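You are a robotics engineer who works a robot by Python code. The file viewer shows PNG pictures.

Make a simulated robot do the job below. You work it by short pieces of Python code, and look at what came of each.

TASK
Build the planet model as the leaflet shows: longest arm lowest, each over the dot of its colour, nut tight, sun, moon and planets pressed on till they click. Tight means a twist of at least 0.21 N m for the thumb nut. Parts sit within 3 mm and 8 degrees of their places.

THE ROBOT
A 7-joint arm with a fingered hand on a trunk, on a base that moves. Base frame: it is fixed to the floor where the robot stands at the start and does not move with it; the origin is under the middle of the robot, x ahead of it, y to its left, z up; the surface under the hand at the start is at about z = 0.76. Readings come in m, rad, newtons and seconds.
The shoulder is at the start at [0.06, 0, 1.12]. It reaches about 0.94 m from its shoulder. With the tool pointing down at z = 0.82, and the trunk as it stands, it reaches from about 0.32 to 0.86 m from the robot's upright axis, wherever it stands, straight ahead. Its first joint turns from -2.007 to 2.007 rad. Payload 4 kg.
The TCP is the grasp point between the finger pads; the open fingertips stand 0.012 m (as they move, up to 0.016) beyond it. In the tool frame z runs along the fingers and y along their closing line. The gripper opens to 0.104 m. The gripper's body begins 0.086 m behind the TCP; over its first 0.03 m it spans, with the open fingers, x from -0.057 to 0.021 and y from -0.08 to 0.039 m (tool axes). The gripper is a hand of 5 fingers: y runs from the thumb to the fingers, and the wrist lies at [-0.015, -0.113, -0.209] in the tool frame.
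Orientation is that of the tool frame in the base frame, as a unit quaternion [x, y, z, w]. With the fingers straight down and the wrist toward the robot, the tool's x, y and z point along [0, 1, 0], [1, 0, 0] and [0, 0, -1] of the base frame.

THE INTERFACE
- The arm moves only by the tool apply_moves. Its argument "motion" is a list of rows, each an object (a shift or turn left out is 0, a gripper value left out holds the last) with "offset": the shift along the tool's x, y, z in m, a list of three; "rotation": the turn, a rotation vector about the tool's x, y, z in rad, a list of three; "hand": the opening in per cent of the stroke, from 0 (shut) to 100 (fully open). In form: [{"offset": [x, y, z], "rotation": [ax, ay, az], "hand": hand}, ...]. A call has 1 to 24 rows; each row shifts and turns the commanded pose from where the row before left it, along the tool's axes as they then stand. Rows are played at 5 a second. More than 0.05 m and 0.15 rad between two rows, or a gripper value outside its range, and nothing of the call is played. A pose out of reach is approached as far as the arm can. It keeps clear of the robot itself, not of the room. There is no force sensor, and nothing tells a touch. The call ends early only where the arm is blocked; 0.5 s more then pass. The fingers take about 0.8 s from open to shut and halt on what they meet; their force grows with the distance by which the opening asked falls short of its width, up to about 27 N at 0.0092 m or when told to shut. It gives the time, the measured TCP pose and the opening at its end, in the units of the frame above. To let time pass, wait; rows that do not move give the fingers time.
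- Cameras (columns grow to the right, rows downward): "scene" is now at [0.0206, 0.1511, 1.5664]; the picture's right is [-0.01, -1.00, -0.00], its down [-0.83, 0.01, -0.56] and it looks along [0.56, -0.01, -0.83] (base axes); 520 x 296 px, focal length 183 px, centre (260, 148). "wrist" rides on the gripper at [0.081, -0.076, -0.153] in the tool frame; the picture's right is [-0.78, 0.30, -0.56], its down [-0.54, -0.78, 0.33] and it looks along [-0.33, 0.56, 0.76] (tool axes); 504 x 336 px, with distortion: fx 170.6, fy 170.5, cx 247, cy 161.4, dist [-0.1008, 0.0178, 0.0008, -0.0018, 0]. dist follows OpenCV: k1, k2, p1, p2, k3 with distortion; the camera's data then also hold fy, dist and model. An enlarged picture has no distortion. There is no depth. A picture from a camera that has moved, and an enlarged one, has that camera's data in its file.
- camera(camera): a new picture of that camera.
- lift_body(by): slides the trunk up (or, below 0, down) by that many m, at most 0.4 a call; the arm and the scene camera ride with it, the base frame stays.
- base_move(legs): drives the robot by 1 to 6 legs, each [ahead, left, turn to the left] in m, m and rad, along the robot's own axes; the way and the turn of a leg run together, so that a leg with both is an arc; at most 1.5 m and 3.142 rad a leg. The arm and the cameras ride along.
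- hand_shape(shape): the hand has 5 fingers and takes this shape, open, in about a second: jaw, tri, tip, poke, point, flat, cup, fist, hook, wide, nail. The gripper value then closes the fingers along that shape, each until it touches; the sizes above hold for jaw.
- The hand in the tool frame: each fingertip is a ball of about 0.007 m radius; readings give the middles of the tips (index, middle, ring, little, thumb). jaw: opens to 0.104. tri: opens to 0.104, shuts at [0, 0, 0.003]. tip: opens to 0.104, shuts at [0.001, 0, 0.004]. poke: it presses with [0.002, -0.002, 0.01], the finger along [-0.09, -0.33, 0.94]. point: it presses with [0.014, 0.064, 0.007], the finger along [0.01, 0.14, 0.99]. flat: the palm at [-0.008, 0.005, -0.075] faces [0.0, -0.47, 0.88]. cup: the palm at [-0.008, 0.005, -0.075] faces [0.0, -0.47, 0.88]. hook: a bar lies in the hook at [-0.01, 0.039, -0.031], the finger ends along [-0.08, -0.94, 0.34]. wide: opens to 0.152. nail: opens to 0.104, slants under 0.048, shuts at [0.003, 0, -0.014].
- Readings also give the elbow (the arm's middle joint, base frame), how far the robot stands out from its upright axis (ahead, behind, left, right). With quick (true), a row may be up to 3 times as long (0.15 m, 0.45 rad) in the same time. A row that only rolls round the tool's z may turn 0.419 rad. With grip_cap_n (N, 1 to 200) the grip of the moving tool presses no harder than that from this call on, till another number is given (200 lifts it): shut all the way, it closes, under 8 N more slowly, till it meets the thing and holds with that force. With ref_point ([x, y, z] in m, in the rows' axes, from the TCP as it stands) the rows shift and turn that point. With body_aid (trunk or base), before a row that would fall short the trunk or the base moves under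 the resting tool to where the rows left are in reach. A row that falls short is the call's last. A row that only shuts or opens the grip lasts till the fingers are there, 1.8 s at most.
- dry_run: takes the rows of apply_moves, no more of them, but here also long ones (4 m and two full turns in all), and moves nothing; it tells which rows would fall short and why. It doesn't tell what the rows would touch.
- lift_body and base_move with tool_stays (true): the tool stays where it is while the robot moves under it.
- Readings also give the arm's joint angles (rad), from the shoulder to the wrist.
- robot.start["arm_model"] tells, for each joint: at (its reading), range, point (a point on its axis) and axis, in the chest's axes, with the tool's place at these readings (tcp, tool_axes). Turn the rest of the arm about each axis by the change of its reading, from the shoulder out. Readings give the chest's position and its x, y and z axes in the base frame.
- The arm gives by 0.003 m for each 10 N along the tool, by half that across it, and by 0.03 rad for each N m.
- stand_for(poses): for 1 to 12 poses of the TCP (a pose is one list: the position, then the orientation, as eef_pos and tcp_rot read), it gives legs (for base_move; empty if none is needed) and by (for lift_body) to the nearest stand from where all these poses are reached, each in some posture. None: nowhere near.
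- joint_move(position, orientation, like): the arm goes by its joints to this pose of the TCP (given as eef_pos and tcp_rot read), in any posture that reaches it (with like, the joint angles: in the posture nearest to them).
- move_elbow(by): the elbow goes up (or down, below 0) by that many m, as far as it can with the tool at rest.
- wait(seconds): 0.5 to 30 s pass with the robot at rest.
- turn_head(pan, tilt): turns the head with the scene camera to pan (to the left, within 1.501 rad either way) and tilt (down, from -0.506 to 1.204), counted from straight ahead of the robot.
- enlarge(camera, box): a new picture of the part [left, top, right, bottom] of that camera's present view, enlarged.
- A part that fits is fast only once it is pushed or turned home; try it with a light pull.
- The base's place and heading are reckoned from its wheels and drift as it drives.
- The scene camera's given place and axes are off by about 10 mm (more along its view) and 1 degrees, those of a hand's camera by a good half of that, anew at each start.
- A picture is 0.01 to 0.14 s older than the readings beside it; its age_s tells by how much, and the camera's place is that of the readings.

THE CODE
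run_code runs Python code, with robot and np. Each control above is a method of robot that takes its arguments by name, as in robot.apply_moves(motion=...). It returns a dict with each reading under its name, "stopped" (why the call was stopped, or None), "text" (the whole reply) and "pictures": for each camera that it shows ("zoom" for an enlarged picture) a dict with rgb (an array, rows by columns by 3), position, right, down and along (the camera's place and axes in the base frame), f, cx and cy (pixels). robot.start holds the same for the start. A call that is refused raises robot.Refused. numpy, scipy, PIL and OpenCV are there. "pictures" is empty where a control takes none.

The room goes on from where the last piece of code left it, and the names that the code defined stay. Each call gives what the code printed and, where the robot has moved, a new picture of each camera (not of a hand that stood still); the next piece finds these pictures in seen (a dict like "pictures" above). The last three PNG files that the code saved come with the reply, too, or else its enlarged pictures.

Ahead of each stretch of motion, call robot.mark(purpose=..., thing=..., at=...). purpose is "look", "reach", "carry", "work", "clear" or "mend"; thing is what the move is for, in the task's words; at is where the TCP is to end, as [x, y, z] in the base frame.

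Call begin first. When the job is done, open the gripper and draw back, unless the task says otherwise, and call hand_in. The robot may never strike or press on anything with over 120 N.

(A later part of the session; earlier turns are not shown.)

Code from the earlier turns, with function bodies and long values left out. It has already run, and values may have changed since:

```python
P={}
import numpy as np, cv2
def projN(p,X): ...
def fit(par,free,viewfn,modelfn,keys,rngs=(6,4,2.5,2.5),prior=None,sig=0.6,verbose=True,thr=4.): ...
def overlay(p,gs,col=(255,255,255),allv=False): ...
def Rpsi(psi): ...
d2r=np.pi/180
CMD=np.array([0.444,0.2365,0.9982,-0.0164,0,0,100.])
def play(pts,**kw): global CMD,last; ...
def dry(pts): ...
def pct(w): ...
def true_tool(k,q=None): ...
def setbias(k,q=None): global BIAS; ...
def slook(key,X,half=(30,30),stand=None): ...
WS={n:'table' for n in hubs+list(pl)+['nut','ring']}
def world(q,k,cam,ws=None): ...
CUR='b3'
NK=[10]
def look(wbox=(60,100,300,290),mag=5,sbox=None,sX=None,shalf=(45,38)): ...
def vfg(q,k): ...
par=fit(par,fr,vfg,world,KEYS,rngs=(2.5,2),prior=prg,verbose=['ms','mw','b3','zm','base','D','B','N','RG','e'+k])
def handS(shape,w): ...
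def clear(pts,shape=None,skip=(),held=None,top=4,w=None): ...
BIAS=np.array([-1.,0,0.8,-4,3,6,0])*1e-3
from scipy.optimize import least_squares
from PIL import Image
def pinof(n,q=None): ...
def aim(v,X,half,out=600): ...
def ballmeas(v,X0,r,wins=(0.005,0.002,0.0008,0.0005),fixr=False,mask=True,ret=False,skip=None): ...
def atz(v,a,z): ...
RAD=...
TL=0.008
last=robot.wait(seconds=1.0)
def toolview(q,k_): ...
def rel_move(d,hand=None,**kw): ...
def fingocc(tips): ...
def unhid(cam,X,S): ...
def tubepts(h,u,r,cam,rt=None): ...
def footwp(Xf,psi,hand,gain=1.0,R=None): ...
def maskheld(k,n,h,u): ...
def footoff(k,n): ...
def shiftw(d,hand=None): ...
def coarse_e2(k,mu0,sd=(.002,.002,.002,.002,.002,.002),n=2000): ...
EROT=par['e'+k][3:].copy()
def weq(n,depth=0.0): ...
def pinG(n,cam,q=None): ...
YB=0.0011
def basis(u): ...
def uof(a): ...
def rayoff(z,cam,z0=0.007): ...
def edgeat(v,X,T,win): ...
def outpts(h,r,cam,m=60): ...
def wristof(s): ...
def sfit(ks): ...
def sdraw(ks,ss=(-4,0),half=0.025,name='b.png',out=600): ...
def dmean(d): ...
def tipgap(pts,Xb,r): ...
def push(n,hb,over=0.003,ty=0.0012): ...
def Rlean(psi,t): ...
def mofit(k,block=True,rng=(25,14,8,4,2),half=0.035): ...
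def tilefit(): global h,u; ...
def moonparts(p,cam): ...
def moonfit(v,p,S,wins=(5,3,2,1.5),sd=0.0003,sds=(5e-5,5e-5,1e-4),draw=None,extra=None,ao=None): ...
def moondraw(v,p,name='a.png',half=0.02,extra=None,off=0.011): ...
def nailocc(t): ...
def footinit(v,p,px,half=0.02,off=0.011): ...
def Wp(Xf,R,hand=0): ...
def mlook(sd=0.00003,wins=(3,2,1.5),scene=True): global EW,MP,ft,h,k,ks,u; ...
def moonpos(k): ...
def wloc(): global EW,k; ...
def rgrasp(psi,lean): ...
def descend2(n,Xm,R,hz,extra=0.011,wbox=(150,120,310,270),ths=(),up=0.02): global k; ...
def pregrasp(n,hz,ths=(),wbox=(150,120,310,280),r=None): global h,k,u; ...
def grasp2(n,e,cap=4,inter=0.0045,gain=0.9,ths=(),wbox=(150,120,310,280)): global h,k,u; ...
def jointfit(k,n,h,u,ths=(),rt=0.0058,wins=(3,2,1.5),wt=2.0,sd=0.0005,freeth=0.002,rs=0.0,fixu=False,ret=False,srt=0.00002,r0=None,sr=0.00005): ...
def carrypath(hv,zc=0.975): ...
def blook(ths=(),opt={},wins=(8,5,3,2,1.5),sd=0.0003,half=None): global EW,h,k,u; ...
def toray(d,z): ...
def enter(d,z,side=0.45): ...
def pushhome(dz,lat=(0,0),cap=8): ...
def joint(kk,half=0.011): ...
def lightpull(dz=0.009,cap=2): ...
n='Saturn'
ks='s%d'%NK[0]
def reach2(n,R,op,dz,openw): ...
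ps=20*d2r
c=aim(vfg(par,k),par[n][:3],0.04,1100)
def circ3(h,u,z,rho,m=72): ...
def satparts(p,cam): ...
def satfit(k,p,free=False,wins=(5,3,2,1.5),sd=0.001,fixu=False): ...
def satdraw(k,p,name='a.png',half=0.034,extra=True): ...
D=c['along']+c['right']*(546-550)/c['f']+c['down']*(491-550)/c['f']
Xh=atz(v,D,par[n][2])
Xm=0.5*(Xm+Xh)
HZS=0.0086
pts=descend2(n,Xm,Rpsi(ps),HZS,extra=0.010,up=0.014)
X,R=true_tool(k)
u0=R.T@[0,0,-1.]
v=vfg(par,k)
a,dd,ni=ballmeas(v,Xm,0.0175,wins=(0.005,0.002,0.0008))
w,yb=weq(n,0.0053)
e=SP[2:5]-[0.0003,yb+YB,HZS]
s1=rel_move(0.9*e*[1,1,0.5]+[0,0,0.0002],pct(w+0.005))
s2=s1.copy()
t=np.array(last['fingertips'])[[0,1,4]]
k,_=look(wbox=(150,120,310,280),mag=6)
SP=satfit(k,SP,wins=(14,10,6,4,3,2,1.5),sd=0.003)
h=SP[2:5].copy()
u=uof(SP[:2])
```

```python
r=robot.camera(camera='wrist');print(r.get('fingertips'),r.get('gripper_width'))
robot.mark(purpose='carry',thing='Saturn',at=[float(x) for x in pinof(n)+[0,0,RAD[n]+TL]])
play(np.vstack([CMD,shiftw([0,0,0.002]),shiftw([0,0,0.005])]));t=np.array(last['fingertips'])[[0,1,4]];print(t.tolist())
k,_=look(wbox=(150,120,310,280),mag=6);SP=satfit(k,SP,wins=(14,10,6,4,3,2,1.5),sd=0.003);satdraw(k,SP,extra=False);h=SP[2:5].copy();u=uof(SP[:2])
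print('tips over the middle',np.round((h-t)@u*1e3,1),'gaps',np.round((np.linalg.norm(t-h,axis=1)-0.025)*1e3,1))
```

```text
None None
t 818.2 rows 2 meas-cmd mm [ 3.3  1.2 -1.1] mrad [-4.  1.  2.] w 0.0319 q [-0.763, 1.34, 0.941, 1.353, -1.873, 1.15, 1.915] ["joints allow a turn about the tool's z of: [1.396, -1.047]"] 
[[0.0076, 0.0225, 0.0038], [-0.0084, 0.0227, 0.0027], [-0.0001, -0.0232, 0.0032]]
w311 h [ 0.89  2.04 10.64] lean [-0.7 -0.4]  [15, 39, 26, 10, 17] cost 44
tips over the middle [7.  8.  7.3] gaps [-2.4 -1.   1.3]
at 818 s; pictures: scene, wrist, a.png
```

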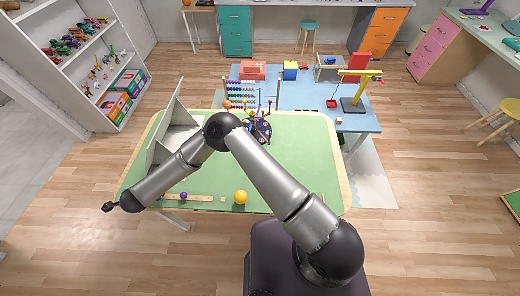

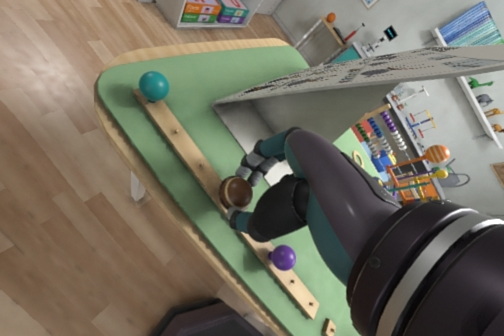

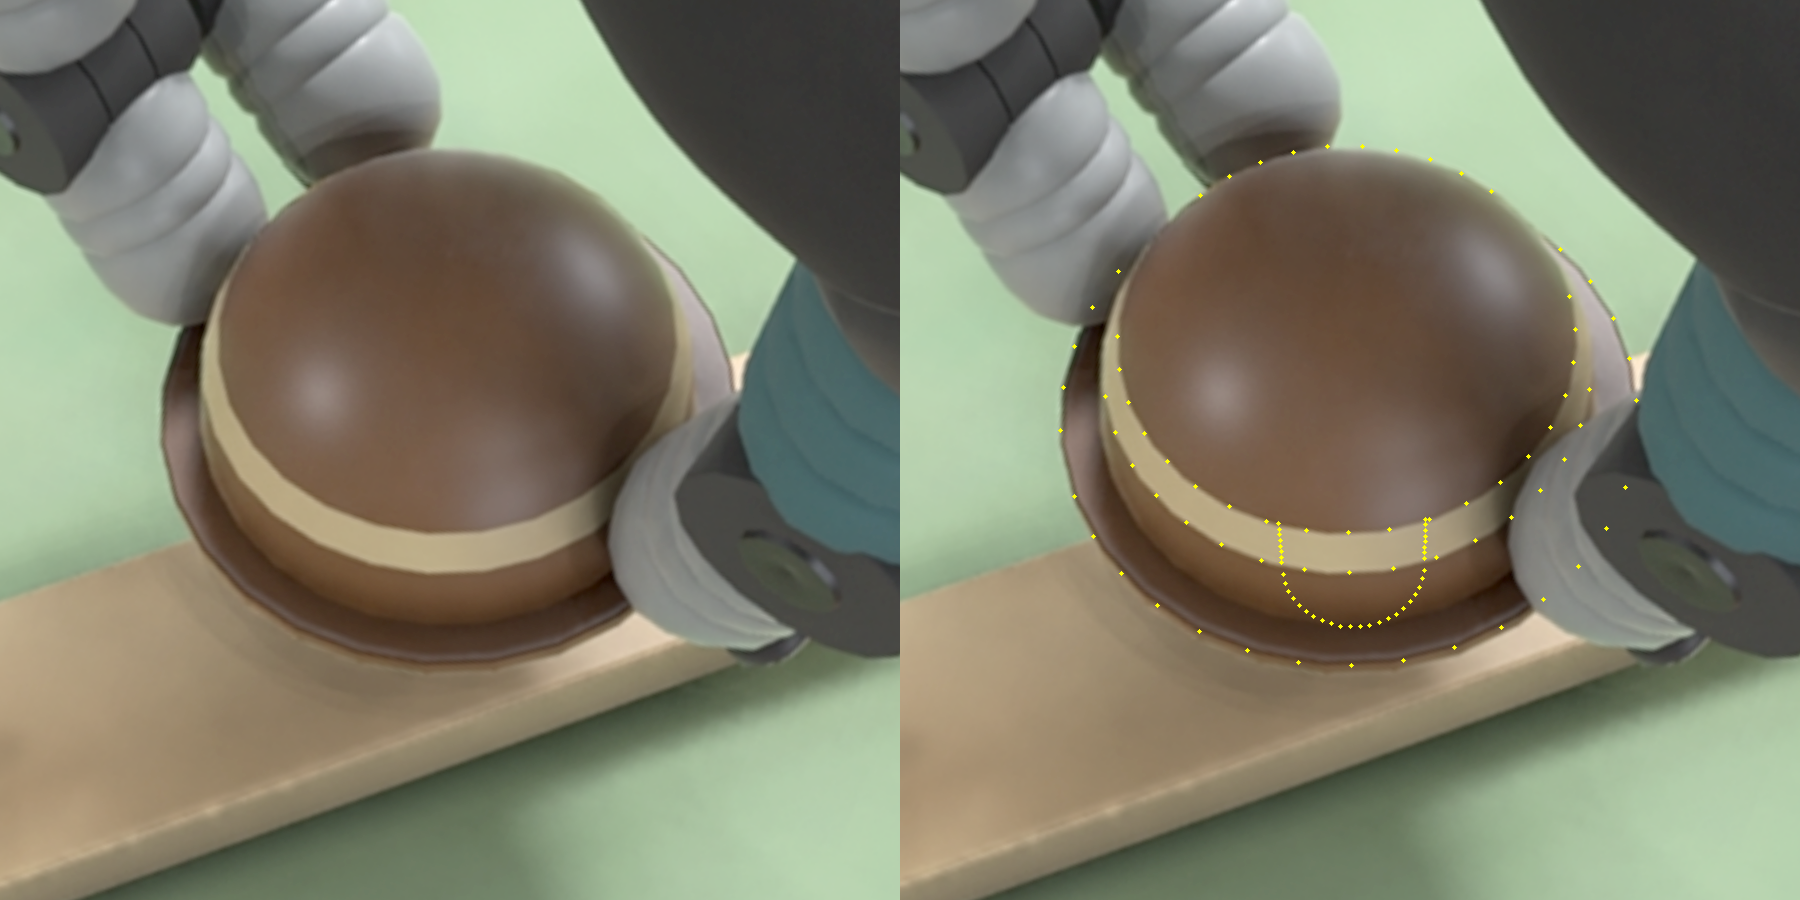

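```python
last=robot.wait(seconds=2);h0=h.copy()
k,_=look(wbox=(150,120,310,280),mag=6);SP=satfit(k,SP,wins=(4,3,2,1.5),sd=0.0003);h=SP[2:5].copy();u=uof(SP[:2]);print(np.round((h-h0)*1e3,2),last['gripper_width'])
WS[n]='hand';B0=BIAS.copy();BIAS[:]=[-0.002,0.001,0,-0.016,0,0.002,0]
ps=20*d2r;hv=footwp(pinof(n)+[-0.004,0.002,0.017],ps,CMD[6],gain=1.0)
def heldS(n): return np.array([[*h,RAD[n]+(0.004 if n=='Saturn' else 0)],[*(h+u*(RAD[n]+0.003)),0.006]])
pts=carrypath(hv,zc=0.995);clear(pts,held=heldS(n),top=6);dry(pts)
```

```text
w312 h [ 1.01  2.37 10.97] lean [ 0.8 -0.9]  [16, 39, 26, 11, 17] cost 62
[0.12 0.32 0.32] 0.0309
clear (19 rows): HELD-brown 8mm@19.0; index-leaflet 33mm@5.0; palm-leaflet 37mm@4.3; index-brown 37mm@19.0; curl-leaflet 37mm@5.0; thumb-brown 41mm@19.0
dry: every row is in reach
fingertips at the last pose, as now bent (base frame): [[0.569, -0.021, 0.967], [0.573, -0.037, 0.967], [0.552, -0.063, 1.032], [0.556, -0.073, 1.039], [0.529, -0.045, 0.967]]
at 823 s; pictures: scene, wrist, 4550_zoom.png, 4551_zoom.png, 4552_zoom.png
```

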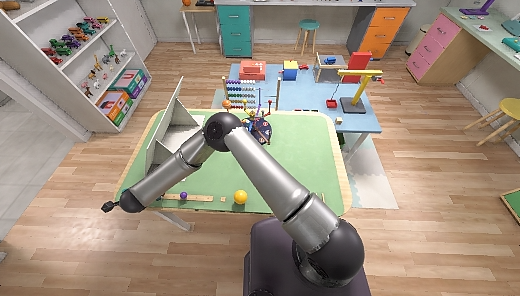

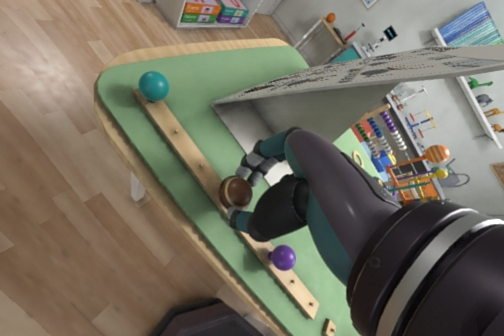

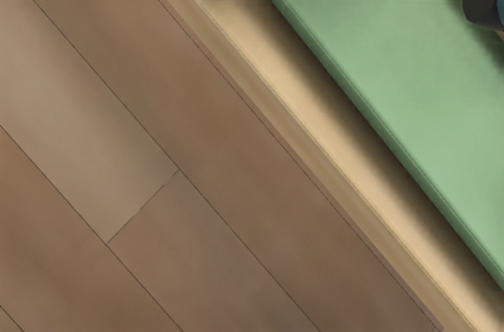

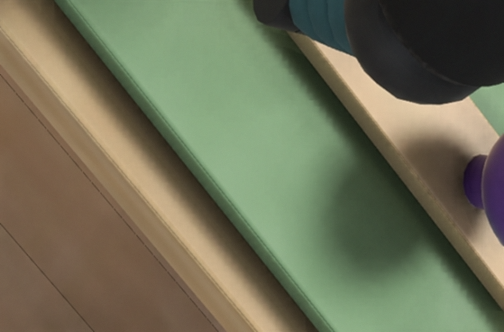

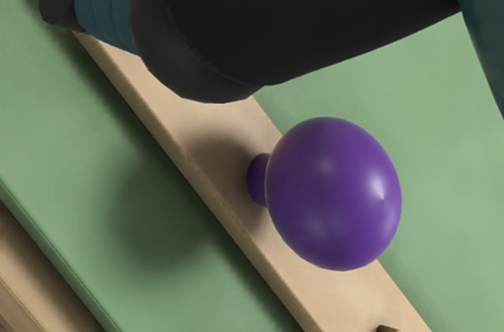

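```python
import time
for i in range(2):
    k,_=look(wbox=(190,150,274,206),mag=6) if False else look(wbox=(195,150,279,235),mag=6)
    SP=satfit(k,SP,wins=(4,3,2,1.5),sd=0.0003);last=robot.wait(seconds=1.0);print(last['time'],last['gripper_width'],np.array(last['fingertips'])[[0,1,4]].tolist())
Is=[]
for kk in ('w310','w311',k):
    Is.append(np.clip((aim(toolview(par,kk),h,0.032,600)['rgb']/255)**0.7*255,0,255).astype(np.uint8))
Image.fromarray(np.hstack(Is)).save('a.png')
```

```text
w313 h [ 1.03  2.39 11.12] lean [ 0.5 -0.9]  [19, 39, 26, 10, 19] cost 60
823.6 0.0305 [[0.0095, 0.0227, 0.0039], [-0.0084, 0.0217, 0.0034], [0.0, -0.0215, 0.0029]]
w314 h [ 0.97  2.19 10.95] lean [-1.  -1.1]  [16, 40, 23, 12, 19] cost 51
827.6 0.0305 [[0.0095, 0.0227, 0.0039], [-0.0084, 0.0217, 0.0034], [0.0, -0.0215, 0.0029]]
at 828 s; pictures: scene, wrist, a.png
```

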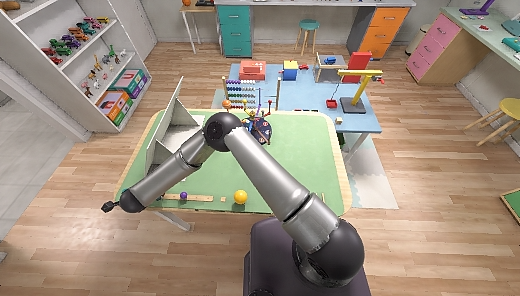

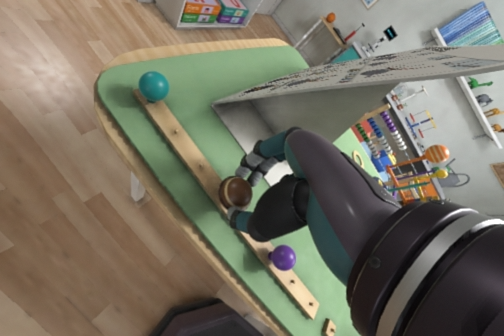

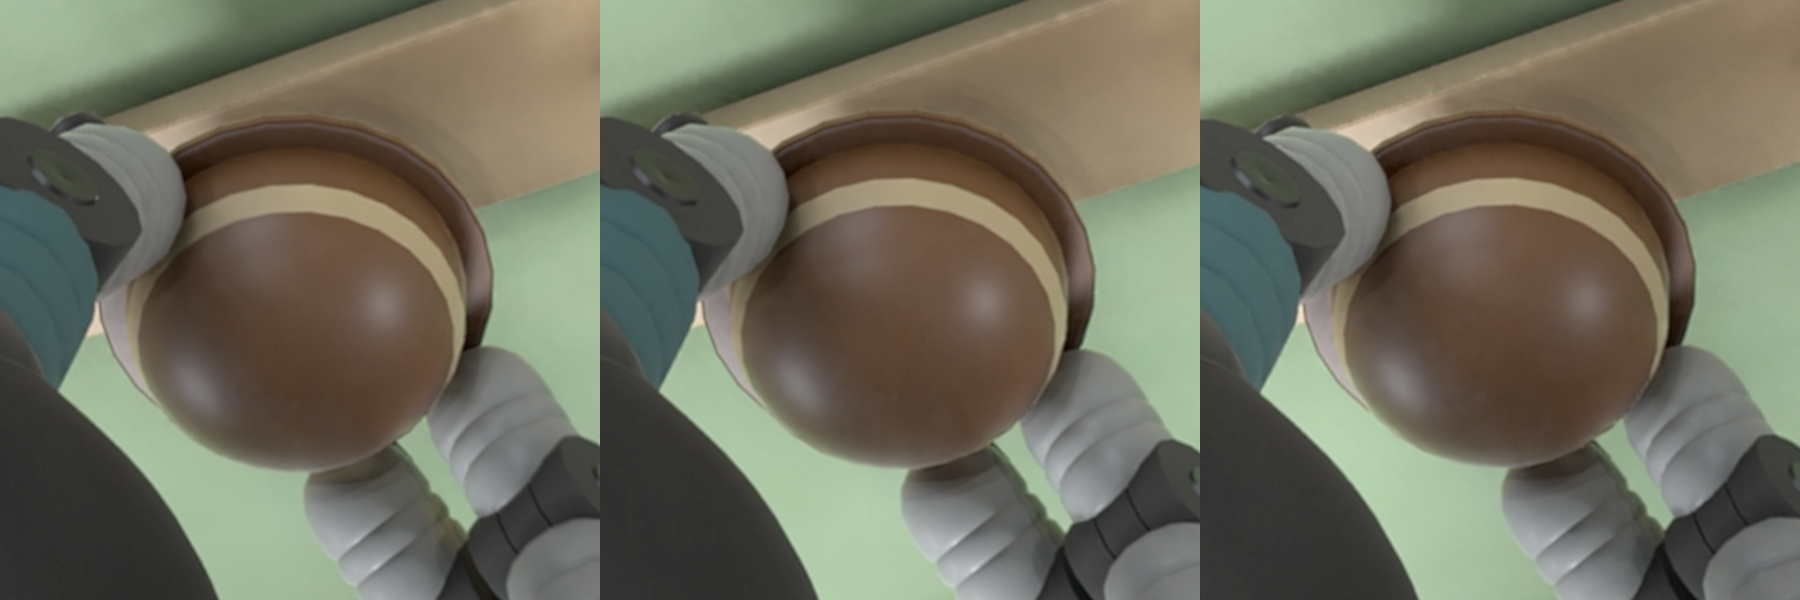

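```python
SP[:2]=np.radians([0,-0.85]);SP[2:5]=np.array([1.0,2.3,11.0])*1e-3;h=SP[2:5].copy();u=uof(SP[:2])
ps=85*d2r;BIAS[:]=[-0.003,-0.002,0,-0.016,0,0.002,0];hv=footwp(pinof(n)+[-0.002,-0.002,0.017],ps,CMD[6],gain=1.0)
pts=carrypath(hv,zc=1.005);clear(pts,held=heldS(n),top=6);r=dry(pts);assert 'every row' in r['text']
play(pts)
WB=(110,70,320,290);EW=np.r_[0,0,0,EROT]
def wfit():
    global k,EW
    k,_=look(wbox=WB,mag=6);maskheld(k,n,h,u);par['e'+k]=EW.copy();par['e'+k]=coarse_e2(k,EW);e0=np.r_[0,0,0,EROT]
    par.update(fit(par,{'e'+k:0.02},vfg,world,[k],rngs=(8,5,3,2),verbose=False,prior=lambda q:(q['e'+k]-e0)/np.array([.003]*3+[.005]*3),thr=3));setbias(k);EW=par['e'+k].copy();print('e',np.round(EW*1e3,1))
def salook(wins=(8,5,3,2,1.5),sd=0.0005,scene=True):
    global SP,h,u,ks
    wfit();h0=h.copy();SP=satfit(k,SP,wins=wins,sd=sd);h=SP[2:5].copy();u=uof(SP[:2]);print('moved in the grip',np.round((h-h0)*1e3,2));d=footoff(k,n);cam=vfg(par,k)['position'];print('off the ray',np.round((d[:2]-rayoff(d[2],cam))*1e3,2));satdraw(k,SP)
    if scene: NK[0]+=1;ks='s%d'%NK[0];slook(ks,par['base'][:3]+[-0.05,-0.02,0.09],(40,35),CUR);sfit(ks);sdraw(ks,ss=(0,1.5),half=0.028)
    return d
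d=salook();BL=[BIAS.copy()]
```

```text
clear (20 rows): HELD-brown 8mm@20.0; index-leaflet 35mm@4.0; index-brown 38mm@20.0; palm-leaflet 39mm@5.0; curl-leaflet 39mm@5.0; thumb-brown 41mm@20.0
dry: every row is in reach
fingertips at the last pose, as now bent (base frame): [[0.55, -0.016, 0.966], [0.566, -0.018, 0.966], [0.58, -0.048, 1.032], [0.591, -0.049, 1.038], [0.553, -0.062, 0.967]]
t 835.9 rows 20 meas-cmd mm [-0.8 -1.4 -3.3] mrad [-11.   1.   7.] w 0.0305 q [0.84, 1.449, 1.616, 1.599, -0.976, 1.134, -0.826] ["joints allow a turn about the tool's z of: [4.712, -2.269]"] 
BIAS mm [-6.1 -2.  -2.5] mrad [-23.6   0.6   5.4]
e [-2.8 -4.4 -1.3 -9.4  3.9  8.4]
w315 h [ 0.68  2.1  11.4 ] lean [-0.9 -0.2]  [19, 40, 25, 11, 17] cost 49
moved in the grip [-0.32 -0.2   0.4 ]
foot - pin mm [-4.45 -1.97 14.07] lean deg [0.8 0.5]
off the ray [-1.41  0.56]
[-7.3  0.7 -0.9 -1.8  8.1  9.5]
at 836 s; pictures: scene, wrist, a.png, b.png
```

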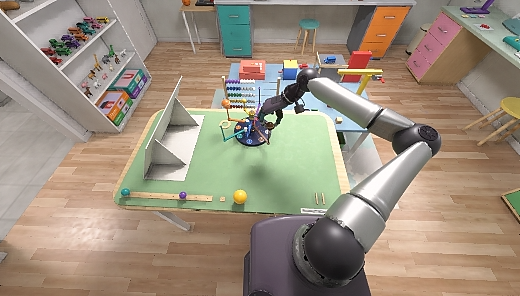

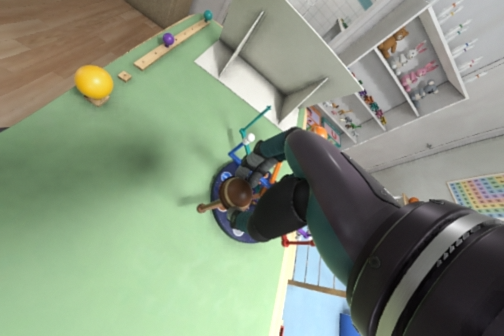

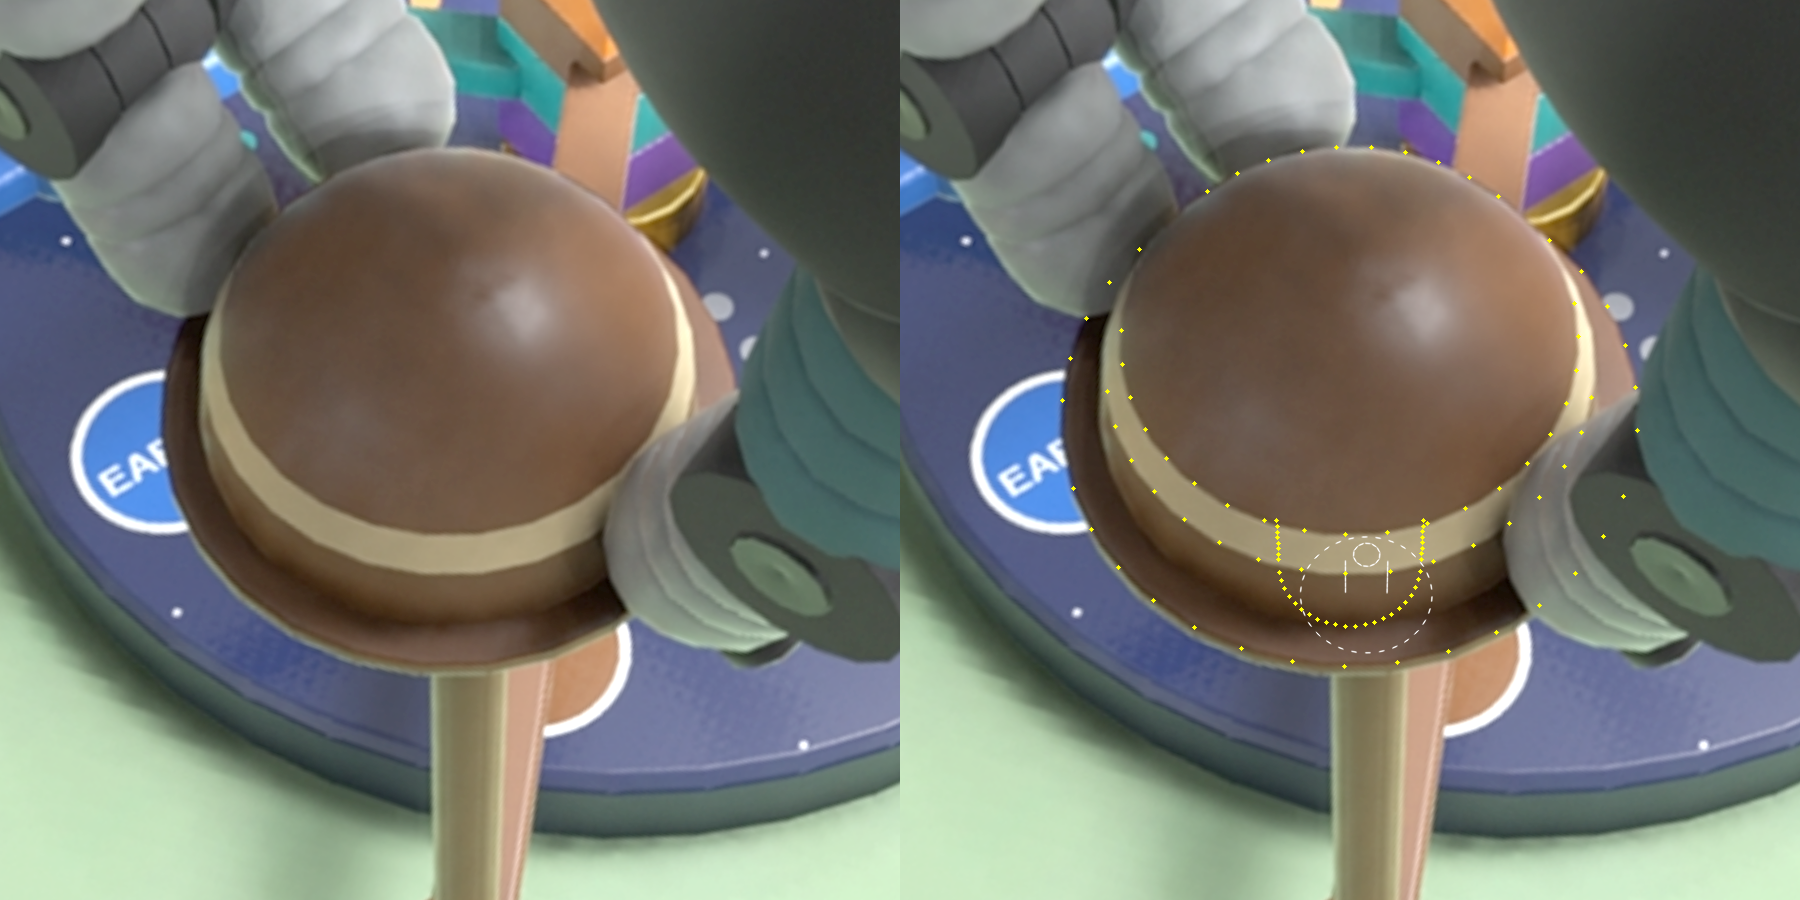

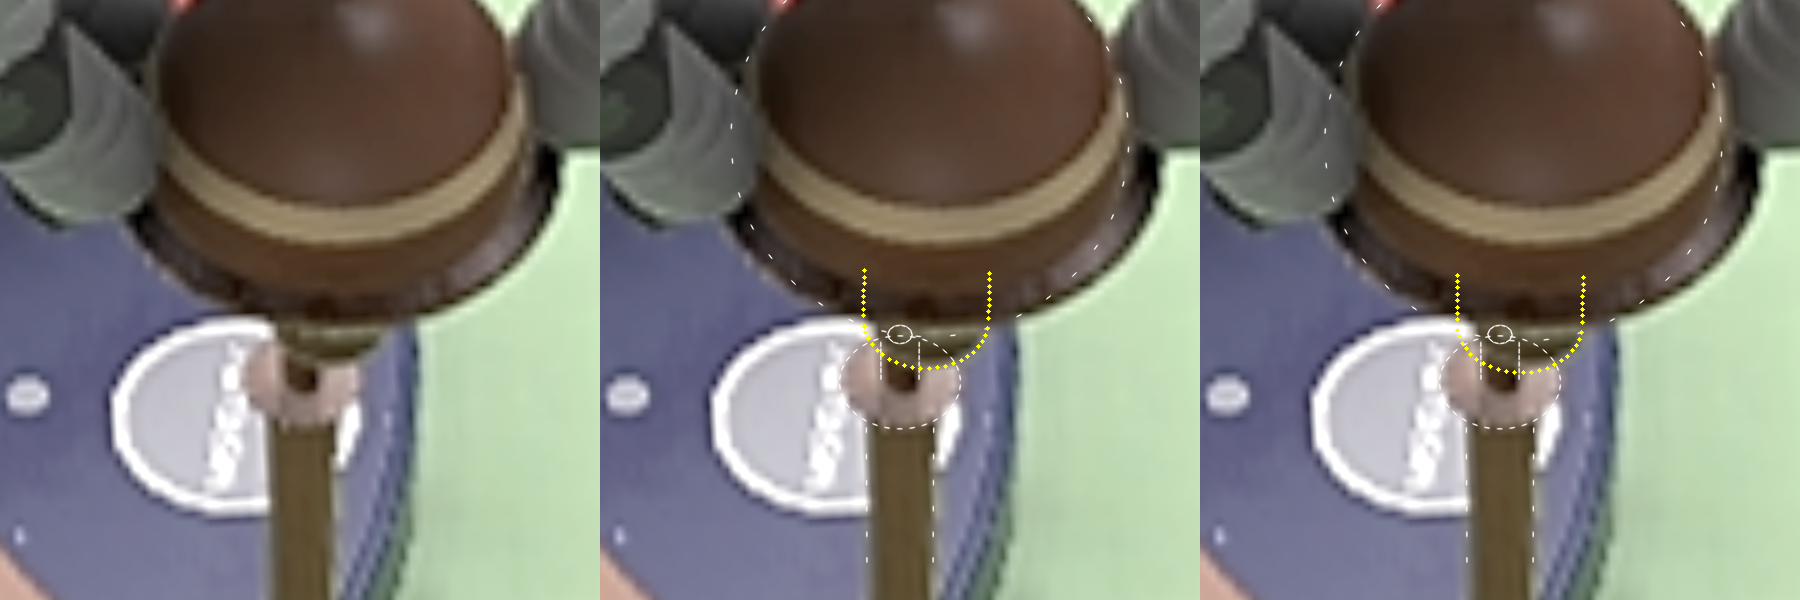

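```python
vt=toolview(par,k);a=h-vt['position'];a/=np.linalg.norm(a);SP[2:5]-=0.0006*a;h=SP[2:5].copy();d=footoff(k,n)
toray(d,0.0083)
d=salook(wins=(4,3,2,1.5),sd=0.00005);BL.append(BIAS.copy())
```

```text
foot - pin mm [-4.69 -2.18 14.58] lean deg [0.8 0.5]
t 836.7 rows 3 meas-cmd mm [ 0.  -0.1 -2.2] mrad [-11.   1.   7.] w 0.0305 q [0.822, 1.454, 1.606, 1.581, -0.979, 1.127, -0.831] ["joints allow a turn about the tool's z of: [4.712, -2.269]"] 
BIAS mm [-5.2 -0.3 -0.7] mrad [-24.2   0.8   5.6]
e [-2.6 -4.  -2.  -9.6  2.   7.3]
w317 h [ 0.9   1.85 10.95] lean [-0.7 -0.5]  [19, 40, 25, 11, 18] cost 58
moved in the grip [-0.   -0.03  0.05]
foot - pin mm [ 0.19  1.14 10.1 ] lean deg [0.6 0.4]
off the ray [1.47 2.22]
[-7.3  0.4 -1.  -2.1  8.1  9.4]
at 837 s; pictures: scene, wrist, a.png, b.png
```

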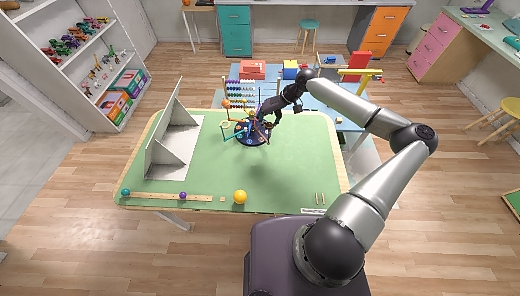

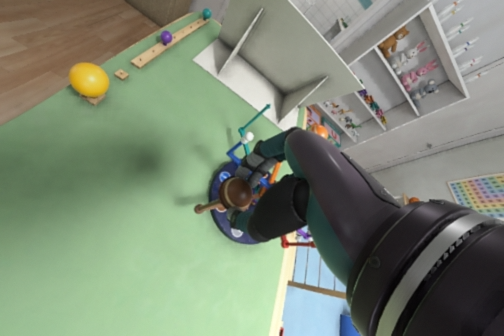

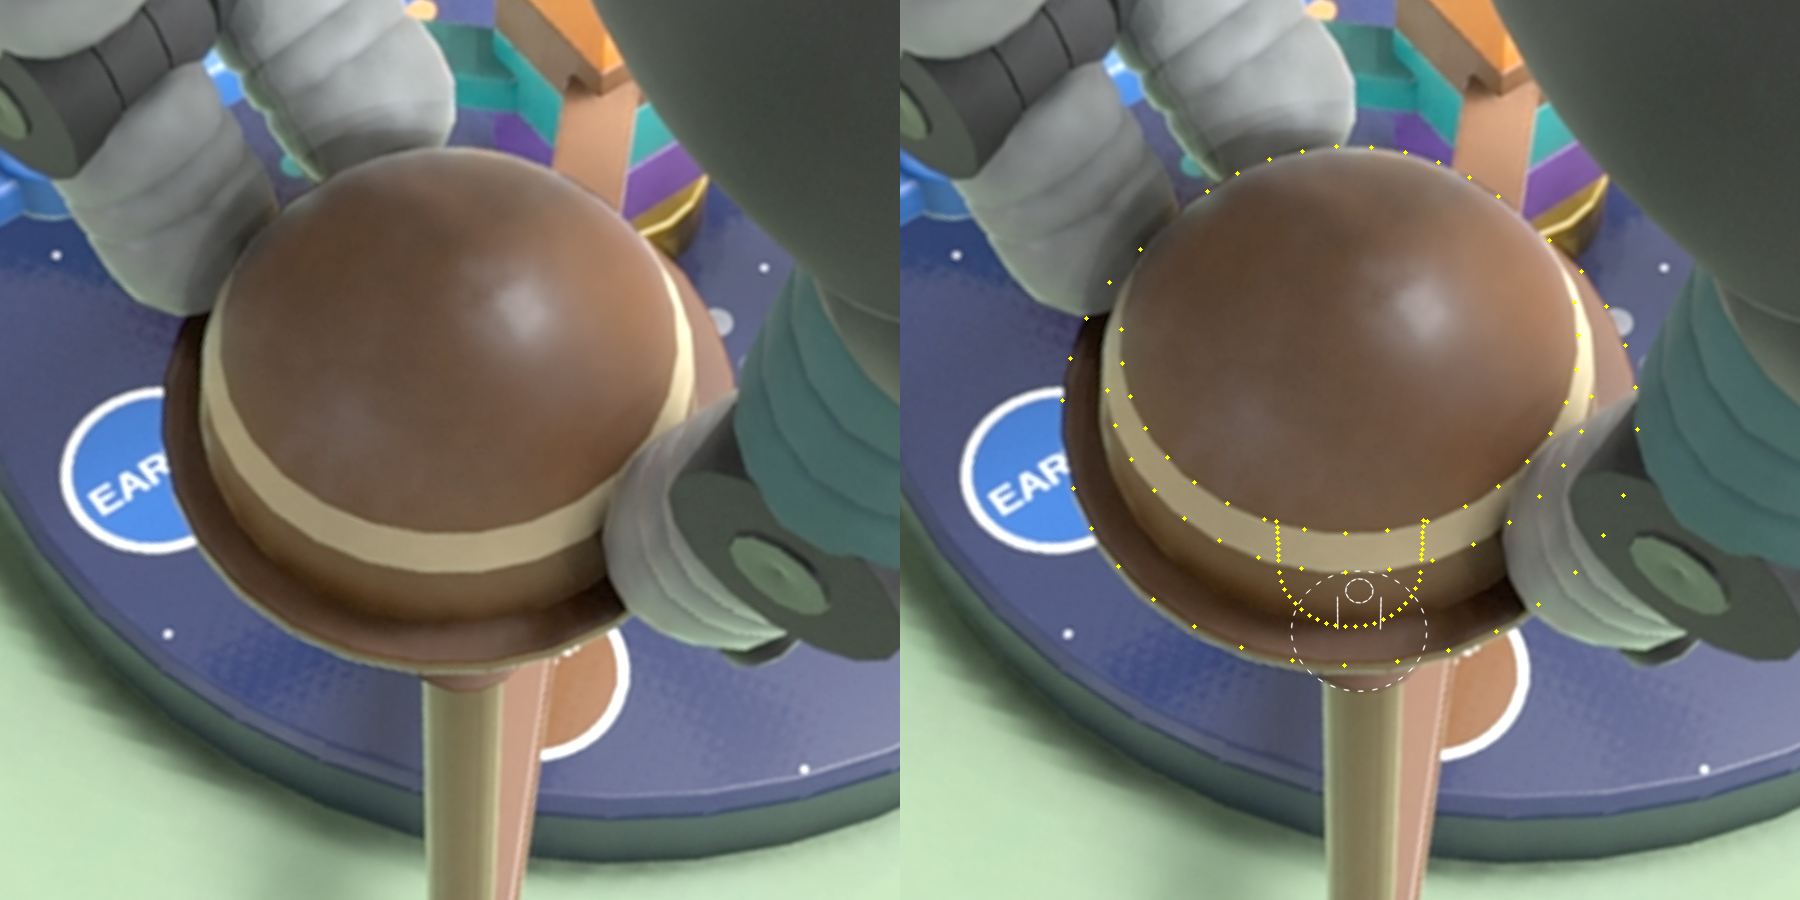

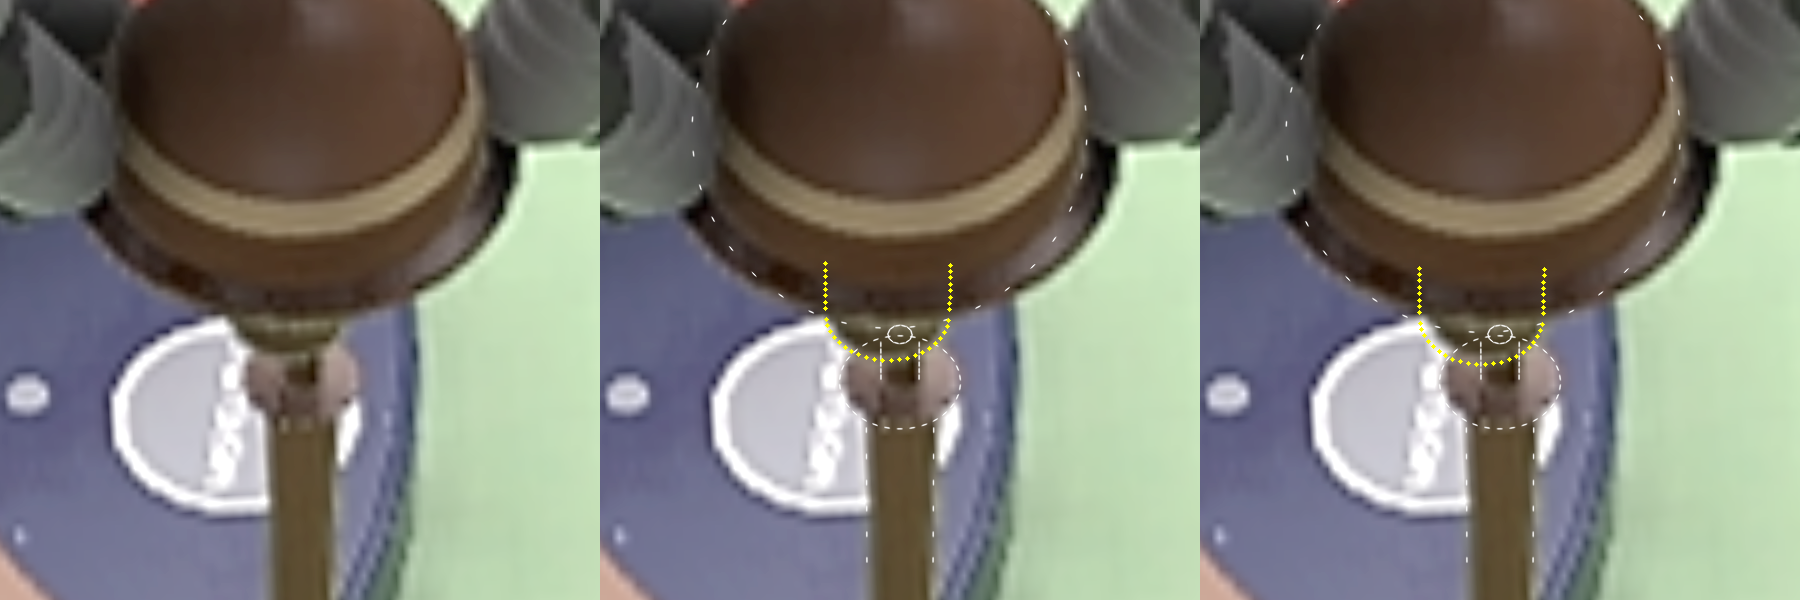

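```python
t=np.array([-0.0004,-0.0003,0.0079])-d-[0.0001,0.0001,0];t[1]*=0.8
play(np.vstack([CMD,shiftw(t*[0.8,0.8,0.5]),shiftw(t)]))
d=salook(wins=(4,3,2,1.5),sd=0.00005);BL=BL[1:]+[BIAS.copy()]
```

```text
t 837.2 rows 2 meas-cmd mm [ 1.4  0.9 -0.8] mrad [-11.   1.   7.] w 0.0305 q [0.824, 1.454, 1.606, 1.581, -0.979, 1.127, -0.834] ["joints allow a turn about the tool's z of: [4.712, -2.269]"] 
BIAS mm [-4.3 -0.1  0.8] mrad [-23.8   0.7   5.3]
e [-3.6 -4.9 -1.1 -8.7  5.1  9.7]
w319 h [ 0.89  1.86 10.96] lean [-0.8 -0.4]  [19, 40, 25, 10, 18] cost 51
moved in the grip [-0.01  0.01  0.02]
foot - pin mm [0.44 0.14 9.32] lean deg [0.6 0.4]
off the ray [1.4  0.97]
[-7.3  0.5 -0.9 -2.1  8.1  9.4]
at 837 s; pictures: scene, wrist, a.png, b.png
```

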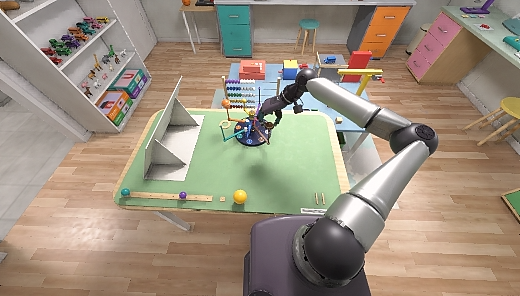

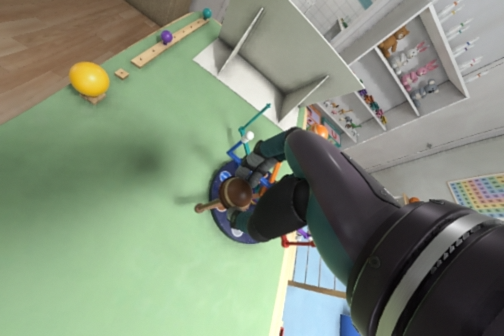

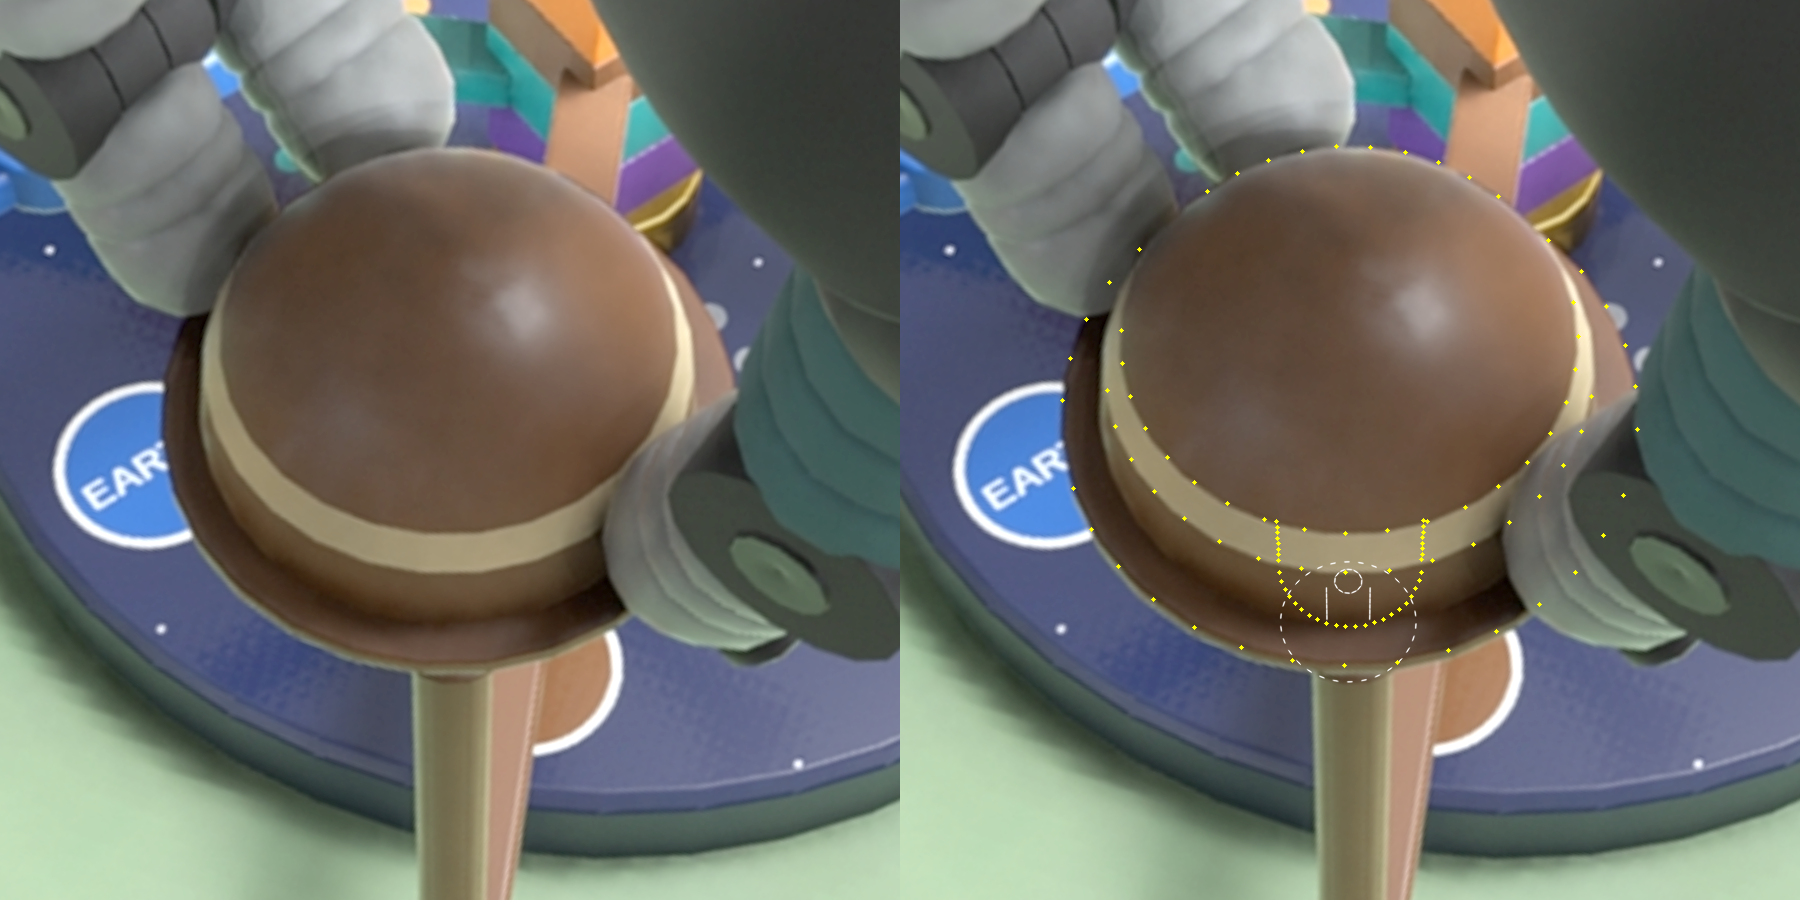

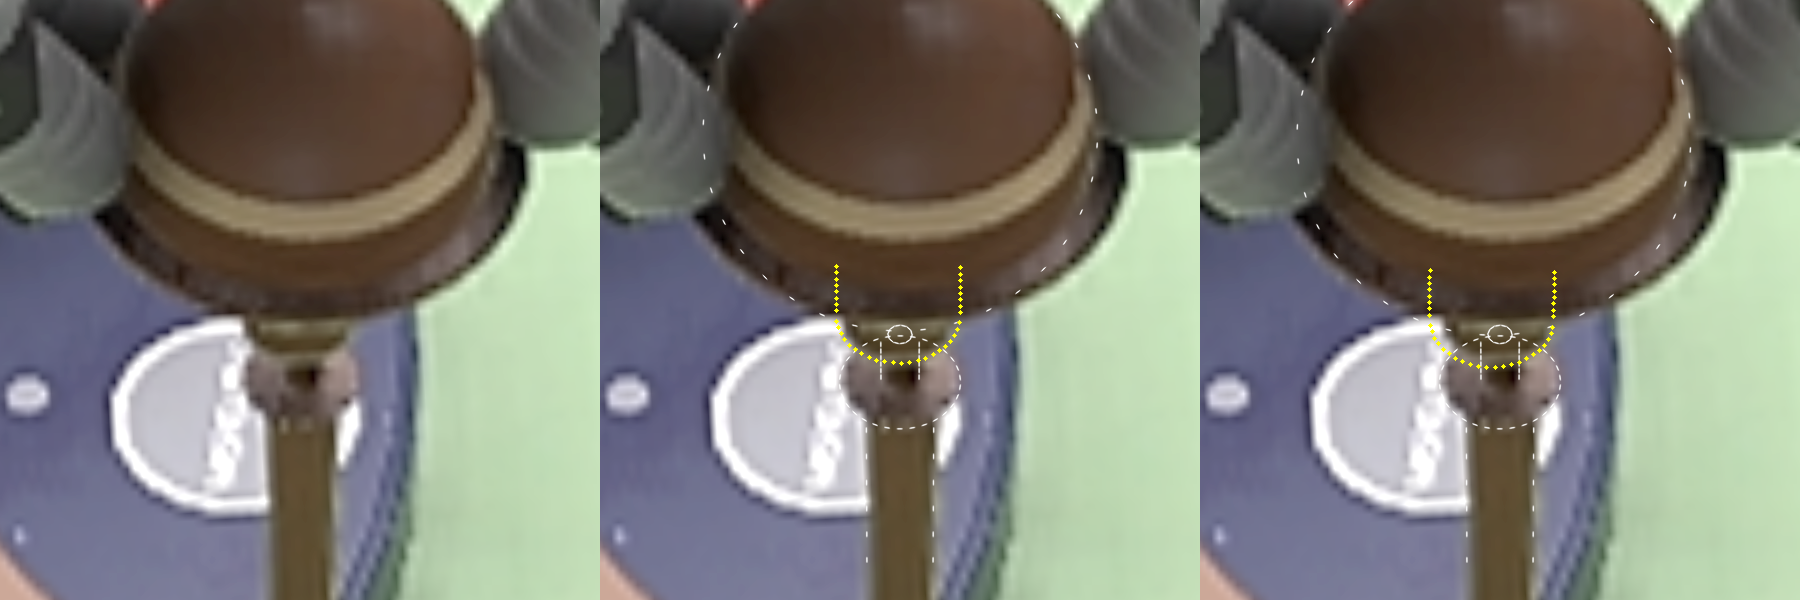

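```python
play(np.vstack([CMD,shiftw([-0.0003,-0.0003,-0.001]),shiftw([-0.0003,-0.0003,-0.0022]),shiftw([-0.0002,-0.0003,-0.0033])]))
d=salook(wins=(6,4,3,2,1.5),sd=0.0002);BL.append(BIAS.copy())
```

```text
t 838.1 rows 3 meas-cmd mm [ 0.8  1.1 -1.3] mrad [-11.   1.   7.] w 0.0305 q [0.824, 1.461, 1.595, 1.585, -0.984, 1.121, -0.838] ["joints allow a turn about the tool's z of: [4.712, -2.269]"] 
BIAS mm [-4.3  0.2 -1.2] mrad [-23.   -0.    6.9]
e [-2.9 -2.8 -1.1 -7.1  3.3  8.3]
w321 h [ 0.82  1.93 11.08] lean [-1.  -0.3]  [18, 40, 25, 11, 18] cost 52
moved in the grip [-0.07  0.07  0.12]
foot - pin mm [0.39 0.22 3.95] lean deg [0.8 0.4]
off the ray [-0.91 -0.88]
[-7.2  0.1 -1.  -2.4  8.1  9.2]
at 838 s; pictures: scene, wrist, a.png, b.png
```

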